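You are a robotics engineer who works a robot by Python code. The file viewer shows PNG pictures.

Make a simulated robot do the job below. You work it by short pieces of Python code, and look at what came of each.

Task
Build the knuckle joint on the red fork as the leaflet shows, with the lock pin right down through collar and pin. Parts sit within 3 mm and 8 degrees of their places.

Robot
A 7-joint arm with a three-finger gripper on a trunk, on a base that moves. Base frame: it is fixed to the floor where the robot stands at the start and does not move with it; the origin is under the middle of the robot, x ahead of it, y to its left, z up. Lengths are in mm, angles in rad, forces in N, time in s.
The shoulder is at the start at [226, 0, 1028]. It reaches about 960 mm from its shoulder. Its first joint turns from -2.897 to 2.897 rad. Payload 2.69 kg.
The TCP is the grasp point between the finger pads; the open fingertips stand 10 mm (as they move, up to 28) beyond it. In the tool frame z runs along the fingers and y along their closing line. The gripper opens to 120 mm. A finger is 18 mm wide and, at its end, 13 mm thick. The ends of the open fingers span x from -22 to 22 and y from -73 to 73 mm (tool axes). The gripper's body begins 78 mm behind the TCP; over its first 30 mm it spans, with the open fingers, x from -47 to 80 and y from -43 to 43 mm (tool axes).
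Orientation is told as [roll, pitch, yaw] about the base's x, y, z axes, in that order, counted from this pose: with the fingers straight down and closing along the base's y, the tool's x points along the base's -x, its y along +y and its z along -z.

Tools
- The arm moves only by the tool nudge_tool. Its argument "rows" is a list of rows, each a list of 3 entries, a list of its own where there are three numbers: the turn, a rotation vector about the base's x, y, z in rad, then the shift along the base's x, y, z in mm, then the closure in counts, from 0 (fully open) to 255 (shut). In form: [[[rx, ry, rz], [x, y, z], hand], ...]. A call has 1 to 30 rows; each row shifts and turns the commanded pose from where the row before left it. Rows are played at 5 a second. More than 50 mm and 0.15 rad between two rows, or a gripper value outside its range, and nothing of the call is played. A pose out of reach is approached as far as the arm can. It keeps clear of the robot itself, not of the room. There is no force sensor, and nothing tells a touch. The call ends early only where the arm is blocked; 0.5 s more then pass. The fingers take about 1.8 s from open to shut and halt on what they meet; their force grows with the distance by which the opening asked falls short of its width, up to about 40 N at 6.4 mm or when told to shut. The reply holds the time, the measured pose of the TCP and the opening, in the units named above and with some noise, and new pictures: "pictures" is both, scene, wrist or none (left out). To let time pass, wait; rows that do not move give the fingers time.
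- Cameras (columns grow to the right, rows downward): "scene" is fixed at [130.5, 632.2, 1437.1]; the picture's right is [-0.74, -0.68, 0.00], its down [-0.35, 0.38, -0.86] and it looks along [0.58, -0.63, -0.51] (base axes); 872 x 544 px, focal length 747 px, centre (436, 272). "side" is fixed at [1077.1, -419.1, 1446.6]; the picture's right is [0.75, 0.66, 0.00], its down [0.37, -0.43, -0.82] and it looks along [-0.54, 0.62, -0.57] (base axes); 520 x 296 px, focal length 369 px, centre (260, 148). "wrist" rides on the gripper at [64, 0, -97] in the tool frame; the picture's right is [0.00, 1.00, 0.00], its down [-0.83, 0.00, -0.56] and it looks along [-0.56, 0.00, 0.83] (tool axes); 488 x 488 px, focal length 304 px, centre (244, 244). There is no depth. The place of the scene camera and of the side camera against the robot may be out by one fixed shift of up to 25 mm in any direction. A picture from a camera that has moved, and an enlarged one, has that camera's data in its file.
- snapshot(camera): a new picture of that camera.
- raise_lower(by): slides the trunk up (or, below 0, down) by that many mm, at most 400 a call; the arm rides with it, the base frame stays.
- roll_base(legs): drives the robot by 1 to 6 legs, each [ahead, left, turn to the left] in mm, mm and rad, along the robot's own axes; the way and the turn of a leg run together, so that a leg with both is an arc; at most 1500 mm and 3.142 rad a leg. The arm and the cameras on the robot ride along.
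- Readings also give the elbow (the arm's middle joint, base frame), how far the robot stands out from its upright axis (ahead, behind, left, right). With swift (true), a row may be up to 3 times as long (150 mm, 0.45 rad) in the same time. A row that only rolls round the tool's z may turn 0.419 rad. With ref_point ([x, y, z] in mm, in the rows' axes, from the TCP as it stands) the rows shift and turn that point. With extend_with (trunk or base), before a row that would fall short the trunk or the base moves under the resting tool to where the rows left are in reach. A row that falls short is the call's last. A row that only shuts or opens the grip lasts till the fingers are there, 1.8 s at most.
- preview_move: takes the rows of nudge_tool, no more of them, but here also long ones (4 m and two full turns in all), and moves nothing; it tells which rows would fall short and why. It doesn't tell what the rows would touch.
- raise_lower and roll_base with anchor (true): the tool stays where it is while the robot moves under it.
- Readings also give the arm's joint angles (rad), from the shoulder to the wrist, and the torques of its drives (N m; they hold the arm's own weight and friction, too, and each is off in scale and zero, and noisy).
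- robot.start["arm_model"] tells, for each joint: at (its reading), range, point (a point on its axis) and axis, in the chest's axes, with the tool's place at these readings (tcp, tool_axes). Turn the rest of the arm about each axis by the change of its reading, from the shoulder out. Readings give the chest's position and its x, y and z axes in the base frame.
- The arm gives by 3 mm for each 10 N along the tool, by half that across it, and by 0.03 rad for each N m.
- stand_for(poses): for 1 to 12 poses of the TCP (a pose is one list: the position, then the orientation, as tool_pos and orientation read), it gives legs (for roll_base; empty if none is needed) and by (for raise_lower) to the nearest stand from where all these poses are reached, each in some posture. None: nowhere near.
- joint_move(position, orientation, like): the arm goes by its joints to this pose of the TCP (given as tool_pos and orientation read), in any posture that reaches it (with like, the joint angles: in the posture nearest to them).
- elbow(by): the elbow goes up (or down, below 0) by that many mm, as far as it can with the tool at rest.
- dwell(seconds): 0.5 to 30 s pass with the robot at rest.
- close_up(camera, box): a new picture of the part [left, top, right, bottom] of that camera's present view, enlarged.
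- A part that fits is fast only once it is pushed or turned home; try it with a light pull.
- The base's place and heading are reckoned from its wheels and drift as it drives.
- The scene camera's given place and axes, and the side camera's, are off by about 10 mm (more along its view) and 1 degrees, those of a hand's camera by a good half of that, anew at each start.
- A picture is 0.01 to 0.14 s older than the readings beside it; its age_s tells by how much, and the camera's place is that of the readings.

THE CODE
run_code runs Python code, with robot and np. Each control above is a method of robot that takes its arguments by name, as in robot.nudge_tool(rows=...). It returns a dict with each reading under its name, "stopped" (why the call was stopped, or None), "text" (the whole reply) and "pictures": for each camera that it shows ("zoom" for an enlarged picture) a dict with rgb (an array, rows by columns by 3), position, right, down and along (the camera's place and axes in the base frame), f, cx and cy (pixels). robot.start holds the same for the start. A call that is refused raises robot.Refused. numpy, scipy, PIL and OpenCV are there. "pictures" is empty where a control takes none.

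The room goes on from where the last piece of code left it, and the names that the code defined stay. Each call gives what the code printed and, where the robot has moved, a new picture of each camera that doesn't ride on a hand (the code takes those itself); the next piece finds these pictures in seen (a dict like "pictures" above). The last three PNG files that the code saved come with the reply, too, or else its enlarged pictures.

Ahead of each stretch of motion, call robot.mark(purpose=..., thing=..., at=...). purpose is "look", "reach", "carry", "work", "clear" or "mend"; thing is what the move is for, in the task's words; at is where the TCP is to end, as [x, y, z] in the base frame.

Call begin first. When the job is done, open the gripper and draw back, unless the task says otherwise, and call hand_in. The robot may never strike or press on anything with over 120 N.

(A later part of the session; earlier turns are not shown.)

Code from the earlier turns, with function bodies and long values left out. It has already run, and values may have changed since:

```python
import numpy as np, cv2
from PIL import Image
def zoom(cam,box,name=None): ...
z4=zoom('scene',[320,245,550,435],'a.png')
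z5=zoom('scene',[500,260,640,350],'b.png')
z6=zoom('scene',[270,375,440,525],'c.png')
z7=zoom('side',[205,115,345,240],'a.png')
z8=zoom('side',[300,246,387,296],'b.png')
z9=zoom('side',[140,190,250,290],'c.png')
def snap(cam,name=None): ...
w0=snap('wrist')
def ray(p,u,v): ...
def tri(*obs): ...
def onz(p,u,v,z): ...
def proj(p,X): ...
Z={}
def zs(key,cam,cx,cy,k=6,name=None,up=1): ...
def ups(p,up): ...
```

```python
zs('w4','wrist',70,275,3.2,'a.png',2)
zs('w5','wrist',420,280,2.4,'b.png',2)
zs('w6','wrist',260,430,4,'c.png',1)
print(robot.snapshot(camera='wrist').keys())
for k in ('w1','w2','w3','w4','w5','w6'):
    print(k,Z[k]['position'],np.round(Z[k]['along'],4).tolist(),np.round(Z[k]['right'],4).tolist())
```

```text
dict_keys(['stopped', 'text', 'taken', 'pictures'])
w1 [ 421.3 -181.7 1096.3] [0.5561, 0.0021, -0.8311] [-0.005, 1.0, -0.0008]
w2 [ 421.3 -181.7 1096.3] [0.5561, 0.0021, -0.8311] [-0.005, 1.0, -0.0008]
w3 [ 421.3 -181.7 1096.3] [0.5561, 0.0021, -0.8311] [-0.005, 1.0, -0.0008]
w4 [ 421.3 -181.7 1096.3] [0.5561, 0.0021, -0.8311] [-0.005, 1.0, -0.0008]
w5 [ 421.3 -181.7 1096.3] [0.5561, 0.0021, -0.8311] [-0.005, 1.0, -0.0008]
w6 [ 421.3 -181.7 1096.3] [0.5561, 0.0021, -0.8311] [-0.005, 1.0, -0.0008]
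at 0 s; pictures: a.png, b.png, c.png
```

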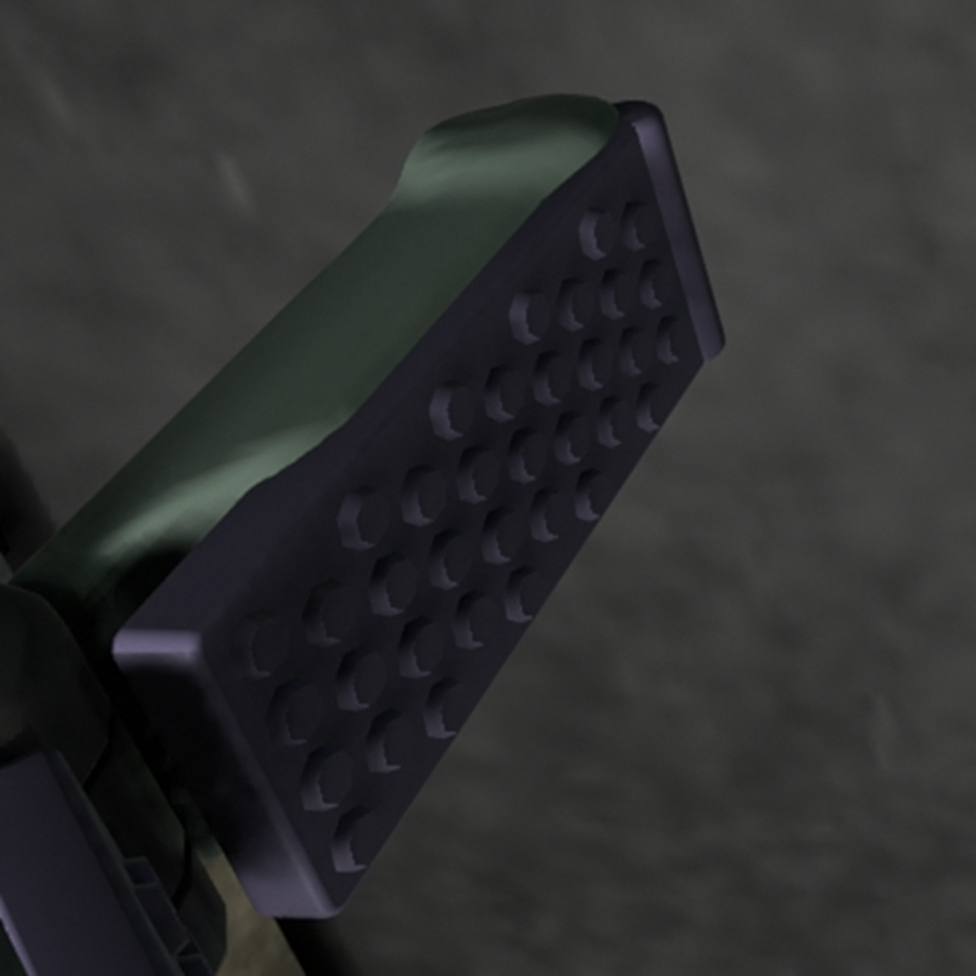

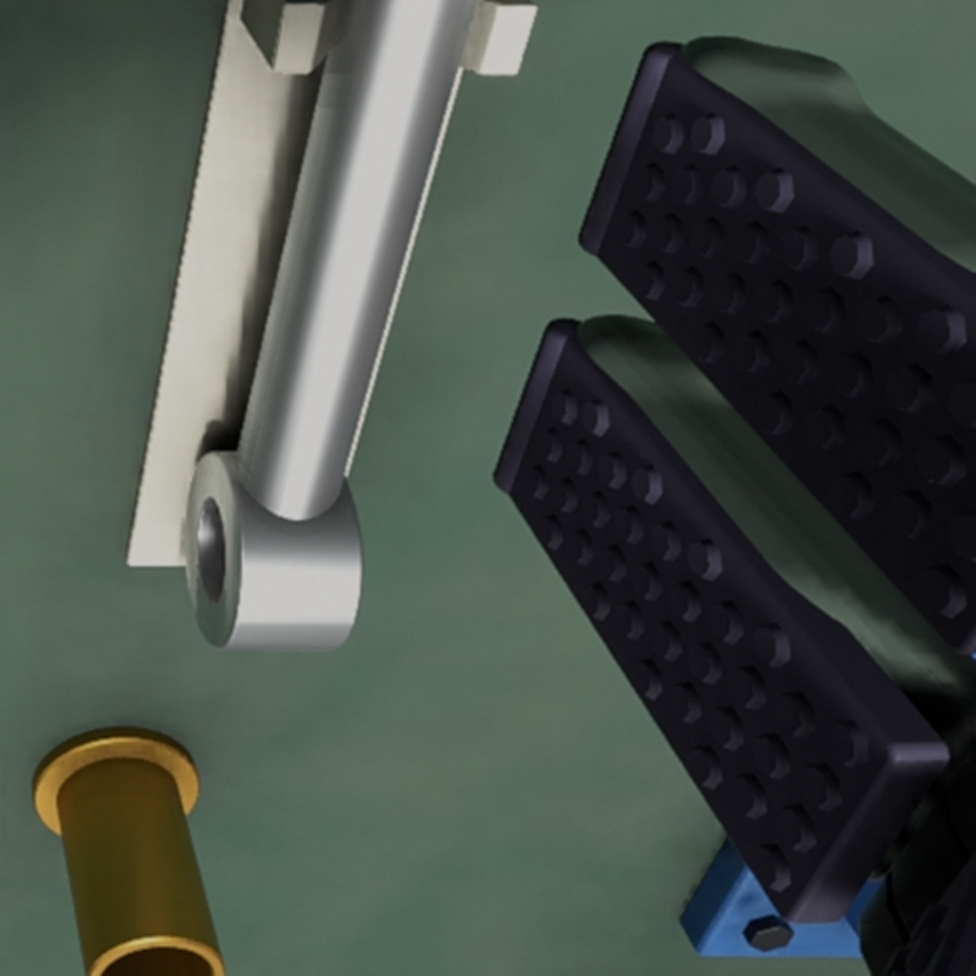

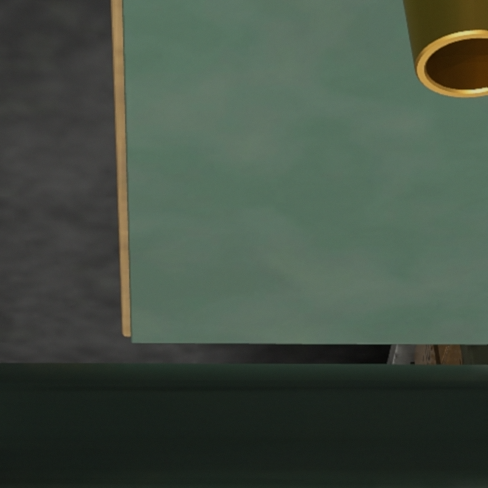

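```python
from scipy.optimize import least_squares
from scipy.spatial.transform import Rotation as Rot
for k,p,c in (('z4',z4,'scene'),('z5',z5,'scene'),('z6',z6,'scene'),('z7',z7,'side'),('z8',z8,'side'),('z9',z9,'side')):
    p['cam']=c;Z[k]=p
R0=np.diag([-1.,1,-1])
def Rtool(o): return Rot.from_euler('xyz',o).as_matrix()@R0
def Rcam(p):
    M=np.c_[p['right'],p['down'],p['along']].astype(float)
    U,S,Vt=np.linalg.svd(M);return U@Vt
st=robot.start
Rt=Rtool(st['orientation']);T0=np.array(st['tool_pos'])
print('cam in tool',Rt.T@(w0['position']-T0));print(np.round(Rt.T@Rcam(w0),4))
OBS={
'B1':[('s1',283,129),('s4',58,452)],
'B2':[('s1',408,65),('d1',503,22),('d2',1009,463),('s4',163,399)],
'B3':[('s1',141,447),('d1',771,286),('d5',846,23)],
'B4':[('d1',556,486),('w5',770,935),('w2',962,371),('d5',721,140)],
'B5':[('s3',377,413),('d2',409,255)],
'B6':[('s3',597,244),('d2',181,402)],
'F1':[('s1',457,262),('d2',901,239),('d3',420,484)],
'F2':[('s1',644,155),('d2',729,365)],
'F3':[('s1',669,220),('d2',698,287)],
'F4':[('s1',586,269),('d2',772,229),('d3',279,476)],
'F7':[('s1',509,231),('d2',857,271)],
'F8':[('s1',595,182),('d2',777,328)],
'V1':[('s3',402,99),('d2',377,69)],
'V2':[('s3',459,128),('d2',331,44)],
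'V3':[('s3',580,42),('d2',205,121)],
'V4':[('s3',527,13),('d2',251,148)],
'P1':[('s1',58,465),('d1',862,305)],
'P2':[('s3',683,264),('d2',100,419)],
'P3':[('s3',392,495),('d2',402,223)],
'P4':[('d1',581,578),('w2',874,394)],
'LK':[('z6',234,58),('d3',804,254)],
'K1':[('z6',163,155),('d3',898,381)],
'K2':[('z6',240,209),('d3',760,325)],
'K3':[('z6',331,149),('d3',671,391)],
'K4':[('z6',268,103),('d3',806,451)],
'PH':[('z6',611,246),('d3',267,205)],
'PT1':[('z6',699,367),('d3',158,314)],
'H1':[('z6',352,388),('d3',528,65)],
'H2':[('z6',407,431),('d3',455,36)],
'H3':[('z6',468,385),('d3',403,68)],
'H4':[('z6',413,345),('d3',475,97)],
'E1':[('z5',99,240),('d4',830,439)],
'E2':[('z5',650,494),('w1',700,71)],
'E3':[('z5',755,404),('d4',174,191),('w1',396,70)],
'E4':[('d4',656,580),('w1',259,829)],
'Q1':[('z5',590,371),('w1',716,258),('d4',382,45)],
'Q2':[('z5',637,391),('w1',737,177),('d4',346,20)],
'Q3':[('w1',441,176),('d4',184,123),('z5',734,313)],
'Q4':[('w1',430,253),('d4',218,152),('z5',690,293)],
'BU':[('s4',679,301),('d5',237,315),('w2',149,423)],
'M1':[('s5',628,408),('d6',531,473),('w3',167,172)],
'M2':[('s4',196,72),('w6',132,342)],
'CH':[('z8',250,213),('d5',979,503),('w2',452,791)],
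}
OBS['B1'].append(('z7',335,142))
for k in Z:
    Z[k]['T']=T0;Z[k]['R']=Rt
# finger pad corners: (image,u,v, finger(0 thumb,+1,-1), edge sign, tip?)
FOBS=[('w4',655,105,0,1,1),('w4',724,348,0,-1,1),('w4',200,640,0,1,0),('w4',338,912,0,-1,0),
('w5',648,48,1,1,1),('w5',580,243,1,-1,1),('w5',550,324,-1,1,1),('w5',494,480,-1,-1,1),('w5',890,750,-1,1,0),('w5',787,920,-1,-1,0),
('s6',534,133,0,-1,0),('s6',601,149,0,1,0),('s6',502,293,0,-1,1),('s6',567,312,0,1,1)]
CI={'scene':0,'side':1,'wrist':2}
def corr(p,C):
    c=C[CI[p['cam']]];R=Rcam(p)
    R2=R@Rot.from_rotvec(c[3:]).as_matrix()
    q=dict(p);q['position']=np.array(p['position'])+R@c[:3];q['right'],q['down'],q['along']=R2.T
    return q
F0={'scene':747.3,'side':369.3,'wrist':303.7}
SAMEZ=[['B3','B4','B5','B6'],['B1','B2'],['F1','F2','F3','F4','F7','F8'],['V1','V2','V3','V4'],['P1','P2','P3','P4'],['K1','K2','K3','K4'],['E1','E2','E3','E4'],['Q1','Q2','Q3','Q4'],['M1','M2']]
def BA(verbose=True):
    names=list(OBS)
    X0=np.array([tri(*[(Z[k],u,v) for k,u,v in OBS[n]])[0] for n in names])
    x0=np.r_[np.zeros(21),[60,10,-28,9,13],X0.ravel()]
    def res(x,det=False):
        C=x[:18].reshape(3,6);sh=x[18:21];g,zt,zr,hw,xf=x[21:26];X=dict(zip(names,x[26:].reshape(-1,3)))
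        Q={k:corr(Z[k],C) for k in set([o[0] for n in names for o in OBS[n]]+[o[0] for o in FOBS])}
        r=[];lab=[]
        for n in names:
            for k,u,v in OBS[n]:
                s=max(2.0,0.3*Q[k]['f']/F0[Q[k]['cam']])
                r+=list((proj(Q[k],X[n])[0]-[u,v])/s);lab+=[(n,k)]*2
        for k,u,v,f,e,t in FOBS:
            P=np.array([f*xf+e*hw,g if f else -g,zt if t else zr])
            s=6 if Q[k]['cam']=='wrist' else 3
            r+=list((proj(Q[k],Z[k]['T']+Z[k]['R']@P)[0]-[u,v])/s);lab+=[('fing',k,f,e,t)]*2
        n1=len(r)
        for cam,kk in (('scene','s1'),('side','d1')):
            c=C[CI[cam]];Rc=Rcam(Z[kk])
            r+=list((c[:3]-Rc.T@sh)/[6,6,12])+list(c[3:]/0.012)
        r+=list(sh/12)+list(C[2,:3]/[3.5,3.5,6])+list(C[2,3:]/0.007)
        r+=[(g-60)/0.7,(zt-10)/1,(hw-9)/0.7,(xf-13)/0.7]
        for gp in SAMEZ:
            zz=np.array([X[n][2] for n in gp]);r+=list((zz-zz.mean())/0.3)
        if det: return np.array(r),lab,n1
        return np.array(r)
    s=least_squares(res,x0,x_scale='jac',loss='soft_l1',f_scale=1.5)
    x=s.x;r,lab,n1=res(x,True)
    if verbose:
        print('cost',s.cost,len(r));print(np.round(x[:18].reshape(3,6),4).tolist());print(x[18:26])
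        print([(lab[i],round(r[i],1)) for i in range(n1) if abs(r[i])>1.8])
    return x[:18].reshape(3,6),dict(zip(names,x[26:].reshape(-1,3)))
C,X=BA()
for n in X: print(n,X[n])
```

```text
cam in tool [ 61.7   0.1 -96.8]
[[ 0.01 -0.83 -0.56]
 [ 1.    0.01  0.  ]
 [ 0.   -0.56  0.83]]
cost 27.951207812407276 291
[[-7.9684, 17.1351, -9.8103, 0.0004, -0.0052, 0.0039], [5.3249, -10.3479, 22.9484, 0.0004, -0.0027, 0.0053], [-5.1218, -4.397, -0.7225, 0.0004, 0.0032, -0.0045]]
[ -7.98  18.25  -4.75  60.35   9.83 -36.73   8.75  12.54]
[(('B4', 'w2'), np.float64(2.3)), (('K4', 'd3'), np.float64(-3.3)), (('fing', 'w5', -1, -1, 0), np.float64(-2.1))]
B1 [733.06 126.49 951.7 ]
B2 [732.82  90.68 951.71]
B3 [765.51 145.04 865.76]
B4 [765.11  71.1  865.64]
B5 [522.29 144.7  865.74]
B6 [521.76  71.04 865.82]
F1 [672.46 135.6  949.33]
F2 [672.81  81.18 949.43]
F3 [651.88  96.13 949.41]
F4 [651.25 120.53 949.46]
F7 [672.71 120.79 949.44]
F8 [672.71  95.86 949.52]
V1 [531.64 128.21 931.62]
V2 [517.18 128.18 931.69]
V3 [517.01  88.98 931.63]
V4 [531.34  88.28 931.6 ]
P1 [779.65 157.29 860.89]
P2 [507.43  59.   861.01]
P3 [507.75 157.37 860.98]
P4 [779.89  60.11 861.07]
LK [653.24 297.06 910.45]
K1 [669.79 315.13 874.63]
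K2 [634.34 313.97 874.58]
K3 [634.35 279.4  874.65]
K4 [666.55 278.99 874.48]
PH [532.63 262.1  888.96]
PT1 [507.8  253.09 852.26]
H1 [543.69 346.94 891.62]
H2 [522.15 346.79 891.33]
H3 [521.95 325.89 891.8 ]
H4 [543.1  326.32 892.03]
E1 [643.78 -69.3  854.05]
E2 [495.97 -68.92 854.1 ]
E3 [ 496.3  -112.57  854.25]
E4 [ 644.23 -112.62  854.07]
Q1 [514.76 -70.49 876.52]
Q2 [503.11 -70.86 876.46]
Q3 [ 503.41 -110.72  876.45]
Q4 [ 514.52 -110.35  876.56]
BU [ 721.54 -105.08  905.09]
M1 [ 433.09 -202.04  850.53]
M2 [1024.6  -201.85  850.5 ]
CH [905.85  -3.56 881.1 ]
at 0 s; pictures: none, as the robot has not moved
```

```python
def cam(k): return corr(Z[k],C)
def onplane(p,u,v,ax,val):
    o,d=ray(p,u,v);return o+d*(val-o[ax])/d[ax]
def circ(k,pts,ax,val):
    P=np.array([onplane(cam(k),u,v,ax,val) for u,v in pts]);o=[i for i in range(3) if i!=ax];Q=P[:,o]
    s=least_squares(lambda x:np.linalg.norm(Q-x[:2],axis=1)-x[2],np.r_[Q.mean(0),10])
    return s.x,np.round(s.fun,1)
print('hole +y',circ('s2',[(267,250),(292,222),(325,238),(346,280),(343,308),(322,323),(290,306),(272,277)],1,135.6))
print('hole inner -y cheek',circ('s2',[(406,168),(430,139),(460,153),(484,200),(480,225),(460,238),(428,220)],1,96))
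print('hole -y',circ('d2',[(530,328),(551,306),(585,322),(607,362),(605,392),(588,405),(552,386),(535,355)],1,81.2))
print('cheek',circ('s2',[(307,190),(345,220),(372,265),(383,310),(377,340),(360,358)],1,135.6))
print('F5',onplane(cam('s2'),164,273,1,135.6))
print('ledge',onplane(cam('s2'),275,314,1,135.6),onplane(cam('s2'),338,348,1,135.6))
zl=onplane(cam('s2'),338,348,1,135.6)[2]
print(onz(cam('s2'),247,331,zl),onz(cam('s2'),311,366,zl))
print('block',onz(cam('s2'),420,535,861),onz(cam('s2'),489,490,861),onz(cam('s2'),235,431,861))
yb=onz(cam('s2'),420,535,861)[1];print(onplane(cam('s2'),418,348,1,yb))
print('V',circ('s3',[(487,128),(495,138),(505,140),(518,133),(532,118)],0,517.1))
for y in (-79,-78):
    print('eye +y face',y,circ('z5',[(145,160),(158,120),(192,105),(235,120),(270,165),(284,210),(272,247),(243,261),(195,247),(158,205)],1,y))
    print('eye hole',circ('z5',[(175,170),(195,141),(225,150),(247,185),(245,215),(228,227),(195,212)],1,y))
for y in (-103,-102):
    print('eye -y face',y,circ('d4',[(534,335),(548,308),(590,327),(640,380),(668,440),(668,482),(648,491),(600,465),(555,405)],1,y))
    print('eye hole',circ('d4',[(564,365),(574,351),(600,363),(630,402),(639,437),(628,450),(600,435),(573,400)],1,y))
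print('rod end',tri((cam('z5'),735,381),(cam('w1'),603,85)))
print('pin end',onplane(cam('d3'),226,267,0,532.6))
print('collar',[onz(cam('z8'),u,v,881.1) for u,v in [(204,202),(241,175),(297,225),(259,254)]])
print([onz(cam('w2'),u,v,881.1) for u,v in [(402,807),(465,814),(439,767)]])
print('leaflet',tri((cam('d5'),786,318),(cam('w2'),674,474)),onz(cam('w2'),466,859,852),onz(cam('w2'),664,458,850.3))
```

```text
hole +y (array([631.84, 929.58,  11.04]), array([-0.3, -0.3,  0.6,  0.1, -0.5,  0. ,  0.4,  0.1]))
hole inner -y cheek (array([631.36, 929.95,  10.79]), array([-0.2, -0. ,  0.2, -0.1, -0.2,  0.2,  0.1]))
hole -y (array([630.71, 930.01,  11.1 ]), array([-0.3,  0.1,  0.5, -0.3, -0.5,  0.4,  0.6, -0.4]))
cheek (array([630.67, 929.87,  19.17]), array([-0. ,  0.1, -0.1,  0.1, -0. , -0. ]))
F5 [672.4 135.6 910.5]
ledge [640.85 135.6  915.28] [623.64 135.6  915.29]
[640.88 143.49 915.29] [623.4  143.49 915.29]
block [619.08 117.24 861.  ] [618.7   96.56 861.  ] [671.96 117.41 861.  ]
[619.3  117.24 907.66]
V (array([108.87, 930.16,  10.72]), array([ 0.1, -0.1,  0.1,  0. , -0. ]))
eye +y face -79 (array([619.81, 874.97,  19.37]), array([ 0.1,  0. ,  0.1,  0.2, -0.7,  0.2,  0.3, -0. , -0.1, -0.2]))
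eye hole (array([620.21, 874.88,  10.53]), array([-0.1,  0.1,  0.1, -0.3,  0. ,  0.3, -0.2]))
eye +y face -78 (array([619.14, 875.73,  19.35]), array([ 0.1,  0. ,  0.1,  0.2, -0.7,  0.2,  0.3, -0. , -0.1, -0.2]))
eye hole (array([619.53, 875.64,  10.52]), array([-0.1,  0.1,  0.1, -0.3,  0. ,  0.3, -0.2]))
eye -y face -103 (array([621.03, 875.81,  19.62]), array([-0.7,  0.4, -0.1,  0.4, -0.2, -0.3, -0.2,  0.7, -0.1]))
eye hole (array([620.98, 875.97,  10.79]), array([-0.4, -0.1,  0.3,  0.2, -0.3, -0.1,  0.2,  0.3]))
eye -y face -102 (array([619.52, 873.88,  19.69]), array([-0.7,  0.4, -0.1,  0.4, -0.2, -0.3, -0.2,  0.7, -0.1]))
eye hole (array([619.47, 874.04,  10.83]), array([-0.4, -0.1,  0.3,  0.2, -0.3, -0.1,  0.2,  0.3]))
rod end (array([491.36, -91.07, 874.14]), [0.1, 0.1])
pin end [532.6  247.72 879.21]
collar [array([893.58,  -9.15, 881.1 ]), array([896.92,   6.27, 881.1 ]), array([918.42,   2.04, 881.1 ]), array([915.03, -13.77, 881.1 ])]
[array([913.91, -13.32, 881.1 ]), array([917.22,   2.2 , 881.1 ]), array([894.43,  -9.1 , 881.1 ])]
leaflet (array([818.93,  33.05, 855.35]), [0.2, 0.2]) [1011.72   34.44  852.  ] [821.43  33.97 850.3 ]
at 0 s; pictures: none, as the robot has not moved
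```

```python
S={'P':T0.copy(),'R':Rtool([0,0,0]),'g':0,'last':st}
LOG=[]
def cnt(gap): return int(round(np.clip(255*(1-gap/120.),0,255)))
def plan(wps,v=40,w=0.13,ease=True,nmin=2,blend=25,P0=None,R0_=None,g0=None):
    """wps: list of (pos,R,counts); rounded corners, eased ends -> rows"""
    P=[np.array(S['P'] if P0 is None else P0,float)];Rs=[S['R'] if R0_ is None else R0_];G=[S['g'] if g0 is None else g0]
    for p,R,g in wps:
        P.append(np.array(p,float) if p is not None else P[-1]);Rs.append(Rs[-1] if R is None else R);G.append(G[-1] if g is None else g)
    # dense polyline in cumulative (pos, rotvec increments, grip)
    D=[];RR=[];GG=[];tt=[0.]
    D.append(P[0]);RR.append(Rs[0]);GG.append(G[0])
    for i in range(len(P)-1):
        rv=Rot.from_matrix(Rs[i+1]@Rs[i].T).as_rotvec()
        T=max(np.linalg.norm(P[i+1]-P[i])/v,np.linalg.norm(rv)/w,1e-3)
        n=max(2,int(T*20))
        for k in range(1,n+1):
            a=k/n;D.append(P[i]+a*(P[i+1]-P[i]));RR.append(Rot.from_rotvec(a*rv).as_matrix()@Rs[i]);GG.append(G[i]+a*(G[i+1]-G[i]));tt.append(tt[-1]+T/n)
    D=np.array(D);tt=np.array(tt);T=tt[-1]
    if len(P)>2 and blend>0:
        from scipy.ndimage import uniform_filter1d
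        m=max(1,int(blend/v*20));pad=np.r_[2*D[0]-D[1:m+1][::-1],D,2*D[-1]-D[-m-1:-1][::-1]]
        if len(pad)==len(D)+2*m: D=uniform_filter1d(pad,2*m+1,axis=0)[m:-m]
    N=max(nmin,int(np.ceil(T))+(2 if ease and T>1 else 0))
    while True:
        wgt=np.ones(N)
        if ease and N>=4: wgt[0]=wgt[-1]=0.3;wgt[1]=wgt[-2]=0.7
        if T*wgt.max()/wgt.sum()<=1.02: break
        N+=1
    ts=np.cumsum(wgt)/wgt.sum()*T
    rows=[];p0=P[0];r0=Rs[0]
    for t in ts:
        j=min(np.searchsorted(tt,t-1e-9),len(tt)-1)
        p=np.array([np.interp(t,tt,D[:,a]) for a in range(3)]);R=RR[j]
        rows.append([[round(float(x),5) for x in Rot.from_matrix(R@r0.T).as_rotvec()],[round(float(x),3) for x in p-p0],int(round(GG[j]))]);p0=p;r0=R
    return rows
def play(rows,**kw):
    for i in range(0,len(rows),30):
        rr=rows[i:i+30]
        r=robot.nudge_tool(rows=rr,**kw)
        for a,b,g in rr:
            S['P']=S['P']+np.array(b);S['R']=Rot.from_rotvec(a).as_matrix()@S['R'];S['g']=g
        S['last']=r;LOG.append((S['P'].copy(),S['R'].copy(),{k:v for k,v in r.items() if k!='pictures'}))
        if r['stopped']: print('STOPPED',r['stopped']);print(r['text']);break
    show(r);return r
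def show(r):
    Rm=Rtool(r['orientation'])
    print('t',r['time_s'],'cmd',S['P'],'meas',r['tool_pos'],'d',np.array(r['tool_pos'])-S['P'],'ori',r['orientation'],'dR',np.round(Rot.from_matrix(Rm@S['R'].T).as_rotvec(),4).tolist(),'gap',r['finger_gap'])
    print('  q',r['joint angles'],'tau',r['joint torques'],'elbow',r['elbow'],'chest',r['chest position'])
def go(wps,**kw): return play(plan(wps,**kw))
def grip(c): return play([[[0,0,0],[0,0,0],int(c)]])
_zs=zs
def zs(key,cam_,cx,cy,k=6,name=None,up=1):
    p=_zs(key,cam_,cx,cy,k,name,up);p['T']=np.array(S['last']['tool_pos']);p['R']=Rtool(S['last']['orientation']);p['gap']=S['last']['finger_gap'];p['pose']=len(LOG);return p
def wfull(key,name='a.png'):
    p=ups(snap('wrist'),2);p['cam']='wrist';p['T']=np.array(S['last']['tool_pos']);p['R']=Rtool(S['last']['orientation']);p['gap']=S['last']['finger_gap'];p['pose']=len(LOG);Z[key]=p
    if name: Image.fromarray(p['rgb']).save(name)
    return p
rows=plan([([572,-90.9,930],None,cnt(56))],v=32)
print(rows)
print(robot.preview_move(rows=rows)['text'])
robot.mark(purpose='reach',thing='eye rod',at=[572,-90.9,888])
r=play(rows);print(r['text'])
wfull('wa')
```

```text
[[[0.0, 0.0, 0.0], [5.34, 5.448, -4.17], 9], [[0.0, 0.0, 0.0], [12.46, 12.712, -9.73], 27], [[0.0, 0.0, 0.0], [17.8, 18.16, -13.9], 54], [[0.0, 0.0, 0.0], [17.8, 18.16, -13.9], 82], [[0.0, 0.0, 0.0], [17.8, 18.16, -13.9], 109], [[0.0, 0.0, 0.0], [12.46, 12.712, -9.73], 128], [[0.0, 0.0, 0.0], [5.34, 5.448, -4.17], 136]]
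every row is in reach
t 1.9 cmd [572.  -90.9 930. ] meas [572.4, -91.3, 931.6] d [ 0.4 -0.4  1.6] ori [-0.005, 0.003, -0.002] dR [-0.005, 0.003, -0.002] gap 56.1
  q [1.428, 1.868, -1.3, 2.215, -1.173, 1.604, -2.307] tau [0.17, 8.53, 9.94, -4.6, 0.02, -0.05, 0.02] elbow [307.6, -333.3, 1140.4] chest [126.0, -0.4, 1027.6]
time_s: 1.9
tool_pos: [572.4, -91.3, 931.6]
orientation: [-0.005, 0.003, -0.002]
finger_gap: 56.1
joint angles: [1.428, 1.868, -1.3, 2.215, -1.173, 1.604, -2.307]
joint torques: [0.17, 8.53, 9.94, -4.6, 0.02, -0.05, 0.02]
elbow: [307.6, -333.3, 1140.4]
joints allow a turn about the tool's z of: [0.698, -0.698]
trunk travel left (down, up): [-605.0, 9.0]
robot x, y, heading: [-0.7, 1.9, -0.001]
stands out: [625.0, 306.0, 306.0, 408.0]
chest position: [126.0, -0.4, 1027.6]
chest axes: [[1.0, 0.0, 0.0001], [0.0, 1.0, 0.0], [-0.0001, 0.0, 1.0]]
at 2 s; pictures: scene, side, a.png
```

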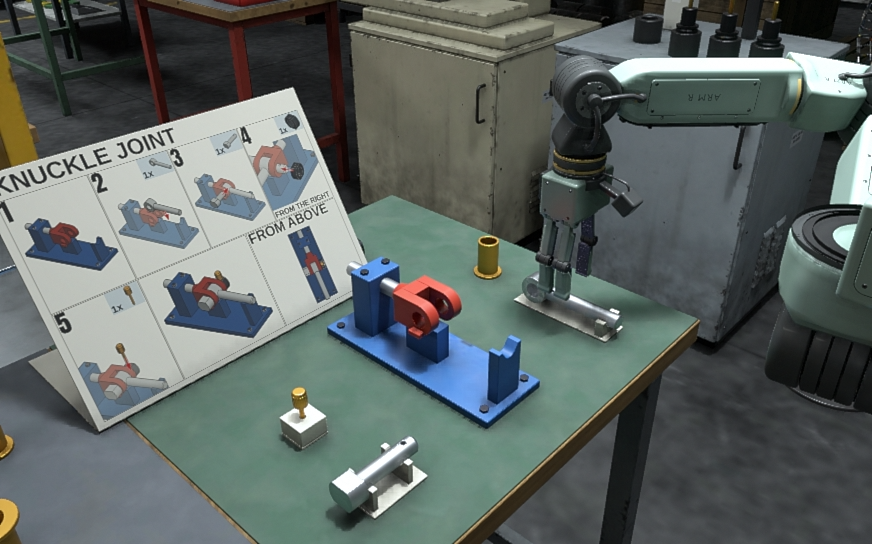

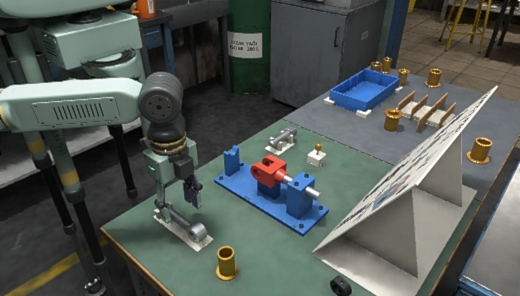

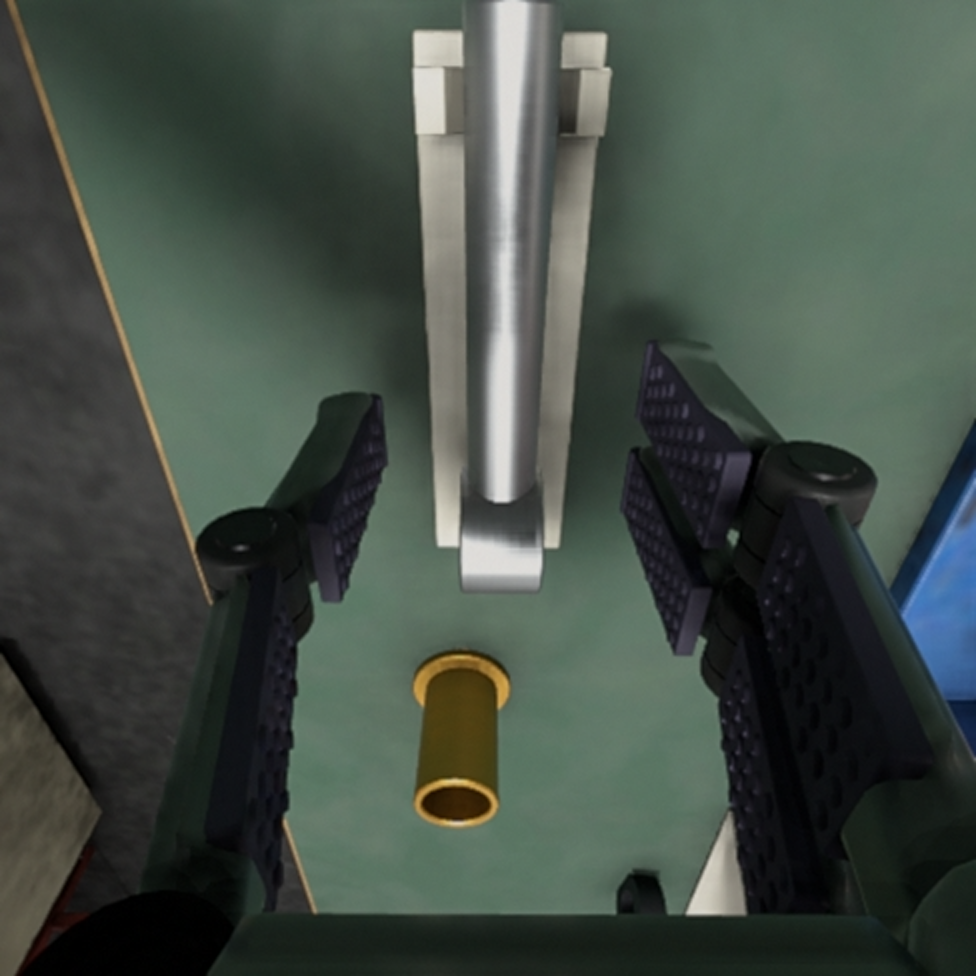

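```python
def overlay(k,pts=(),curves=(),name='a.png',gain=1.0):
    p=cam(k);im=np.clip(p['rgb'].astype(float)*gain,0,255).astype(np.uint8).copy()
    for P in pts:
        u,v=proj(p,P)[0]
        if abs(u)<5000 and abs(v)<5000: cv2.drawMarker(im,(int(round(u-.5)),int(round(v-.5))),(255,0,255),cv2.MARKER_CROSS,9,1)
    for cu in curves:
        uv=proj(p,np.array(cu))-.5
        cv2.polylines(im,[np.round(uv*16).astype(np.int32)],False,(255,255,0),1,cv2.LINE_AA,4)
    Image.fromarray(im).save(name)
def circle(c,n,r,N=60):
    n=np.array(n,float);n/=np.linalg.norm(n);a=np.cross(n,[0,0,1.]) if abs(n[2])<.9 else np.cross(n,[1.,0,0]);a/=np.linalg.norm(a);b=np.cross(n,a)
    t=np.linspace(0,2*np.pi,N+1);return np.array(c)+r*(np.outer(np.cos(t),a)+np.outer(np.sin(t),b))
zs('wb','wrist',255,165,1.6,None,2)
overlay('wb',[X[n] for n in ('E1','E2','E3','E4','Q1','Q2','Q3','Q4')],[circle([620.2,y,874.9],[0,1,0],19.5) for y in (-79.1,-102.5)],'a.png')
zs('s7','scene',570,255,4.5,'b.png')
zs('wc','wrist',255,245,1.5,'c.png',2)
print({n:proj(cam('wa'),X[n])[0] for n in ('E1','E2','E3','E4','Q1','Q2','Q3','Q4','BU')})
p=Z['wa'];print(p['R'].T@(p['position']-p['T']));print(np.round(p['R'].T@Rcam(p),4).tolist())
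```

```text
{'E1': array([555.31, 545.71]), 'E2': array([602.78,  33.82]), 'E3': array([409.28,  33.52]), 'E4': array([434.98, 545.75]), 'Q1': array([601.87, 136.65]), 'Q2': array([606.47,  69.94]), 'Q3': array([408.55,  69.65]), 'Q4': array([413.58, 133.44]), 'BU': array([453.81, 802.97])}
[ 62.59   1.4  -95.02]
[[0.0052, -0.8321, -0.5546], [1.0, 0.0026, 0.0055], [-0.0031, -0.5546, 0.8321]]
at 2 s; pictures: a.png, b.png, c.png
```

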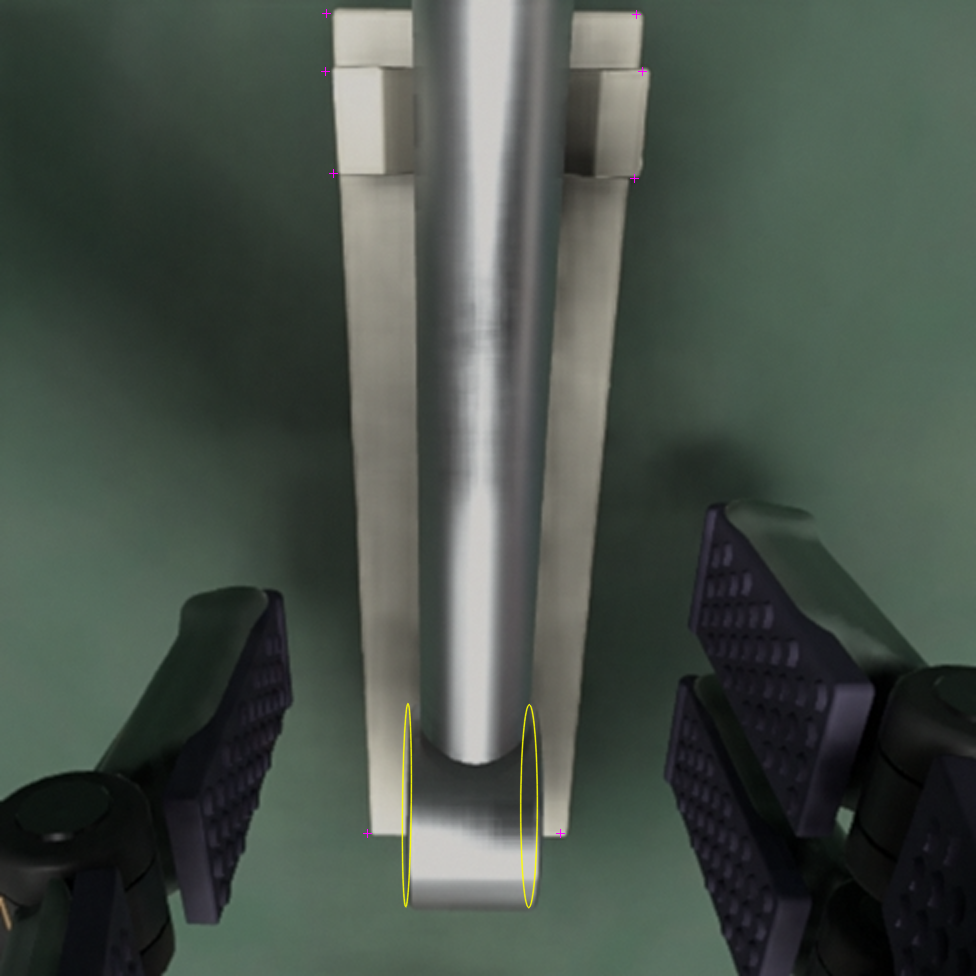

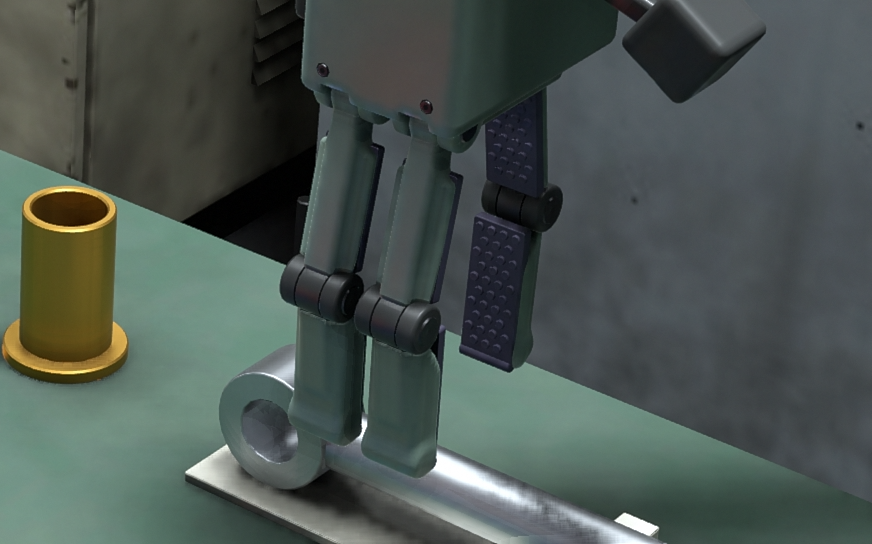

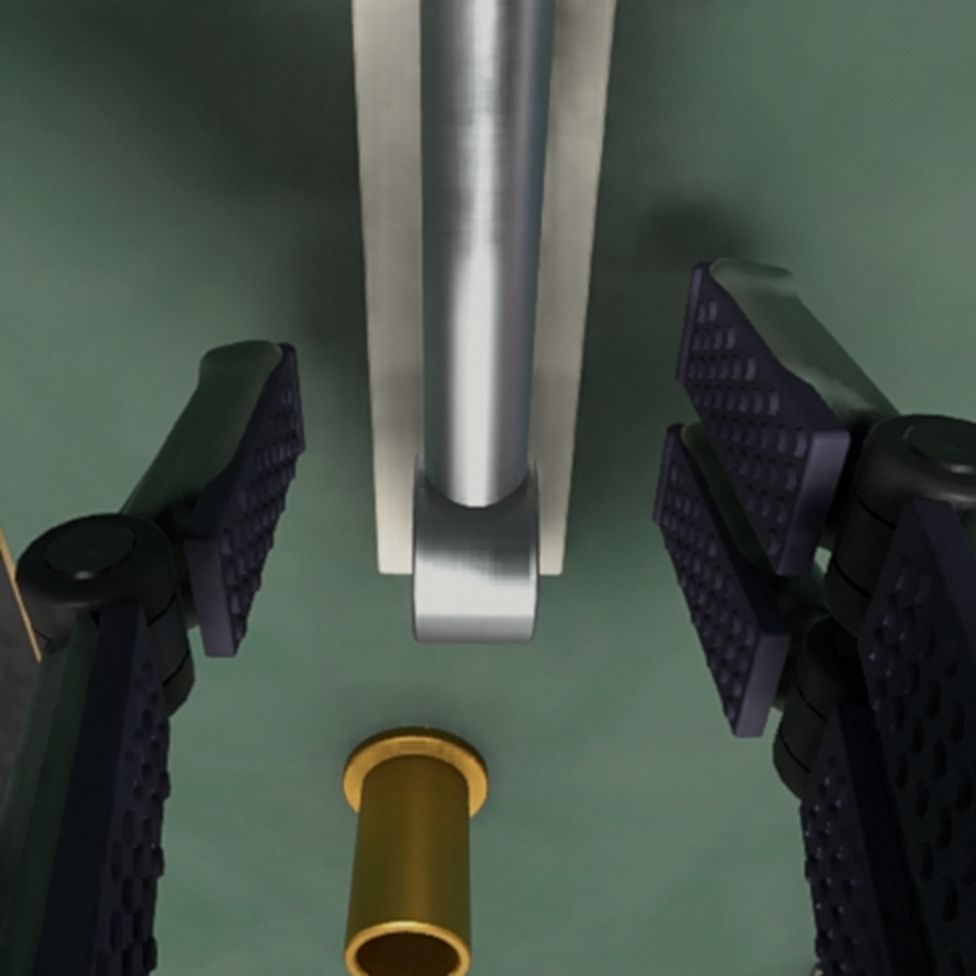

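```python
AM=st['arm_model']
def fk(q,chest=None,full=False):
    R=np.eye(3);t=np.zeros(3);pts=[]
    for i in range(7):
        a=np.array(AM['axis'][i],float);a/=np.linalg.norm(a);p=np.array(AM['point'][i],float)
        pts.append(R@p+t)
        Ri=Rot.from_rotvec(a*(q[i]-AM['at'][i])).as_matrix()
        t=R@(p-Ri@p)+t;R=R@Ri
    c=np.array(S['last']['chest position'] if chest is None else chest)
    out=(R@np.array(AM['tcp'])+t+c,R@np.array(AM['tool_axes']).T)
    return out+(np.array(pts)+c,) if full else out
for k,rd in (('w1',st),('wa',S['last'])):
    p=Z[k];T,R=fk(rd['joint angles'],rd['chest position'])
    print(k,p['position'],'fk',T,np.round(Rot.from_matrix(R@R0.T).as_rotvec(),4).tolist(),'cam in fk tool',R.T@(p['position']-T),np.round(R.T@Rcam(p),4).tolist())
print(Z['wa']['position']-Z['w1']['position'],np.round(Rot.from_matrix(Rcam(Z['wa'])@Rcam(Z['w1']).T).as_rotvec(),4).tolist())
for n,o in {'E1':(567,836),'E2':(643,11),'E3':(334,10),'E4':(372,834),'Q1':(642,176),'Q2':(649,70),'Q3':(334,68),'Q4':(340,174)}.items(): OBS[n].append(('wb',)+o)
OBS['BU'].append(('wa',457,802))
C,X=BA()
for n in ('E1','E2','E3','E4','F1','F2','F3','F4','M1','LK','CH','PH'): print(n,X[n])
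p=cam('wc');T=Z['wc']['T'];R=Z['wc']['R']
def intool(p,u,v,ax,val,T=None,R=None):
    T=p['T'] if T is None else T;R=p['R'] if R is None else R
    o,d=ray(p,u,v);o=R.T@(o-T);d=R.T@d;return o+d*(val-o[ax])/d[ax]
print([intool(p,u,v,0,x) for u,v,x in [(295,345,8.75),(305,447,-8.75),(696,265,21.3),(678,378,3.8),(670,428,-3.8),(654,518,-21.3)]])
p=cam('s7');print([intool(p,u,v,1,-28) for u,v in [(460,353),(510,372),(474,214),(528,231)]])
```

```text
w1 [ 421.3 -181.7 1096.3] fk [ 484.03 -181.77 1000.15] [0.0008, 0.0008, 0.0012] cam in fk tool [ 62.81   0.22 -96.1 ] [[0.0039, -0.8306, -0.5568], [1.0, 0.0041, 0.0008], [0.0016, -0.5568, 0.8306]]
wa [ 510.1  -89.3 1026.8] fk [573.29 -90.13 930.66] [-0.0039, 0.0026, -0.001] cam in fk tool [ 63.44   0.39 -95.98] [[0.0042, -0.8324, -0.5542], [1.0, 0.0023, 0.004], [-0.002, -0.5542, 0.8324]]
[ 88.8  92.4 -69.5] [-0.0011, 0.0048, -0.0018]
cost 31.51527413056512 309
[[-5.633, 15.2919, -14.214, -0.0019, -0.0086, 0.0031], [7.174, -11.4975, 21.3928, 0.001, -0.0044, 0.0019], [-5.9633, -4.3264, -0.9284, 0.001, 0.0091, -0.0058]]
[ -8.35  18.32  -2.9   60.5    9.85 -36.84   8.76  12.62]
[(('B4', 'w2'), np.float64(2.2)), (('K4', 'd3'), np.float64(-3.3)), (('fing', 'w4', 0, -1, 1), np.float64(-1.9)), (('fing', 'w4', 0, -1, 1), np.float64(-2.0)), (('fing', 'w5', -1, -1, 0), np.float64(-2.0))]
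E1 [643.83 -67.61 854.18]
E2 [495.39 -68.13 854.16]
E3 [ 495.87 -111.81  854.26]
E4 [ 644.25 -111.31  854.09]
F1 [671.78 137.55 950.07]
F2 [672.26  83.01 950.13]
F3 [651.25  97.91 950.11]
F4 [650.56 122.36 950.19]
M1 [ 432.98 -201.83  850.19]
LK [652.03 299.45 911.4 ]
CH [906.28  -0.86 881.2 ]
PH [531.25 263.95 889.73]
[array([  8.75, -26.53,  30.9 ]), array([ -8.75, -26.34,  30.58]), array([21.3 , 31.47, 32.13]), array([ 3.8 , 31.33, 31.18]), array([-3.8 , 30.79, 29.09]), array([-21.3 ,  30.76,  29.5 ])]
[array([ -8.75, -28.  ,  31.51]), array([  9.13, -28.  ,  30.99]), array([ -8.62, -28.  , -16.87]), array([ 10.08, -28.  , -18.03])]
at 2 s; pictures: none, as the robot has not moved
```

```python
robot.mark(purpose='reach',thing='eye rod',at=[572,-91.2,888])
rows=plan([([572,-91.2,888],None,cnt(36))],v=16)+[[[0,0,0],[0,0,0],255]]
r=play(rows)
wfull('wd','a.png')
zs('s8','scene',570,285,5,'b.png')
zs('d8','side',185,215,5,'c.png',2)
```

```text
t 4.2 cmd [572.  -91.2 888. ] meas [573.2, -90.6, 888.8] d [1.2 0.6 0.8] ori [-0.003, 0.001, -0.002] dR [-0.003, 0.001, -0.002] gap 19.8
  q [1.426, 1.819, -1.391, 2.257, -1.265, 1.552, -2.288] tau [0.41, 9.15, 9.78, -4.16, -0.06, 0.1, -0.04] elbow [310.2, -340.8, 1119.7] chest [126.1, -0.4, 1027.6]
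at 4 s; pictures: scene, side, a.png, b.png, c.png
```

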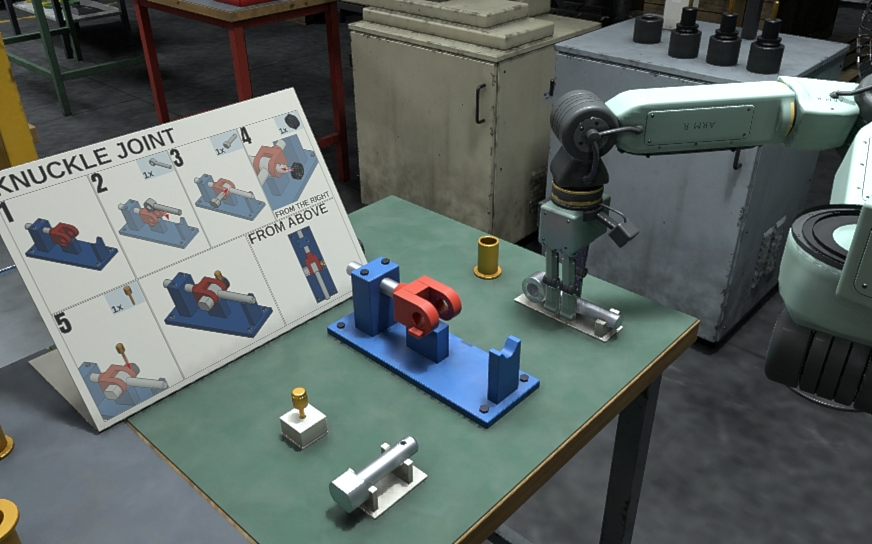

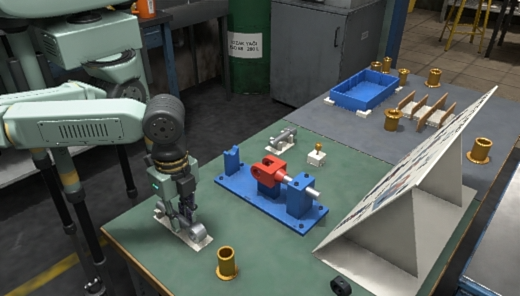

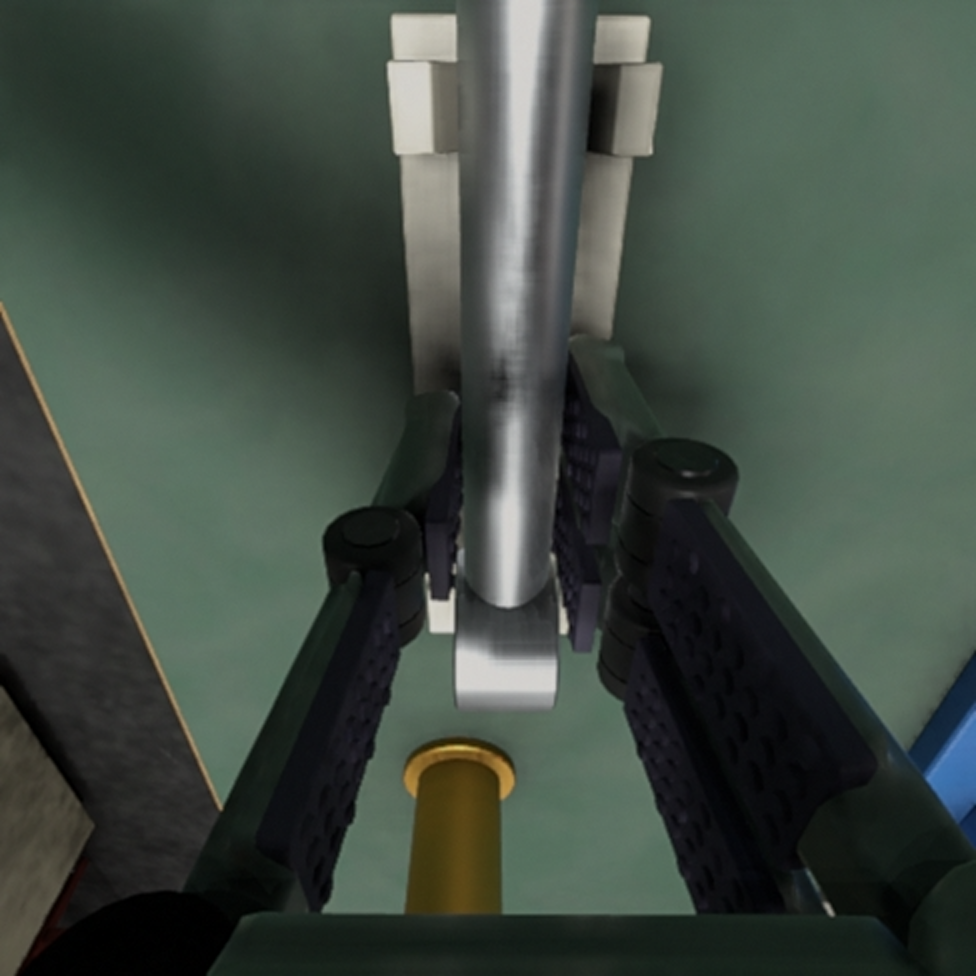

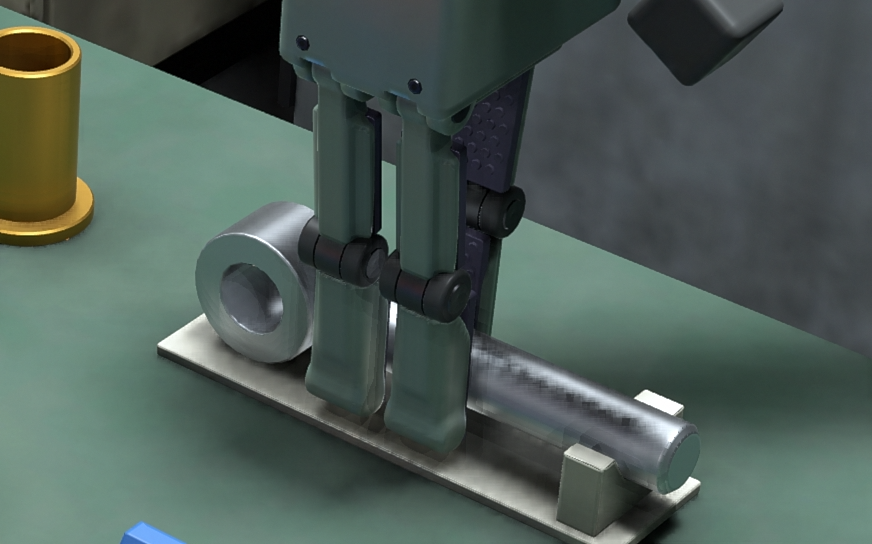

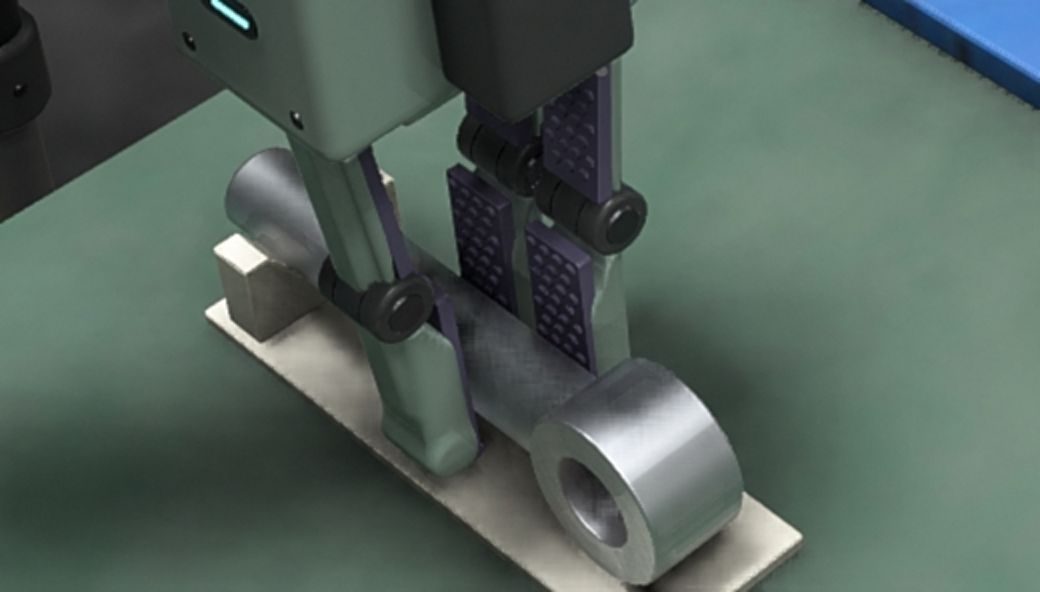

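```python
for n,o in {'E2':(649,16),'E3':(391,15),'E4':(430,632),'Q1':(652,154),'Q2':(662,64),'Q3':(388,62),'Q4':(394,154)}.items(): OBS[n].append(('wd',)+o)
zs('we','wrist',254,315,4,None,2)
Pg=S['P'].copy()
robot.mark(purpose='carry',thing='eye rod',at=list(Pg+[10.3,199.2,55]))
r=go([(Pg+[0,0,55],None,None),(Pg+[7,110,108],None,None),(Pg+[9,199.2,101],None,None)],v=36)
wfull('wf','a.png')
zs('wg','wrist',254,315,3,'b.png',2)
zs('s9','scene',440,285,5,'c.png')
```

```text
t 6.7 cmd [581. 108. 989.] meas [582.5, 105.8, 990.5] d [ 1.5 -2.2  1.5] ori [0.0, 0.001, -0.004] dR [0.0, 0.001, -0.004] gap 19.3
  q [0.864, 1.929, -1.197, 2.093, -1.072, 1.693, -1.81] tau [0.5, 9.46, 11.34, -7.02, 0.09, 0.07, -0.13] elbow [467.8, -231.5, 1165.8] chest [126.8, -0.3, 1026.5]
at 7 s; pictures: scene, side, a.png, b.png, c.png
```

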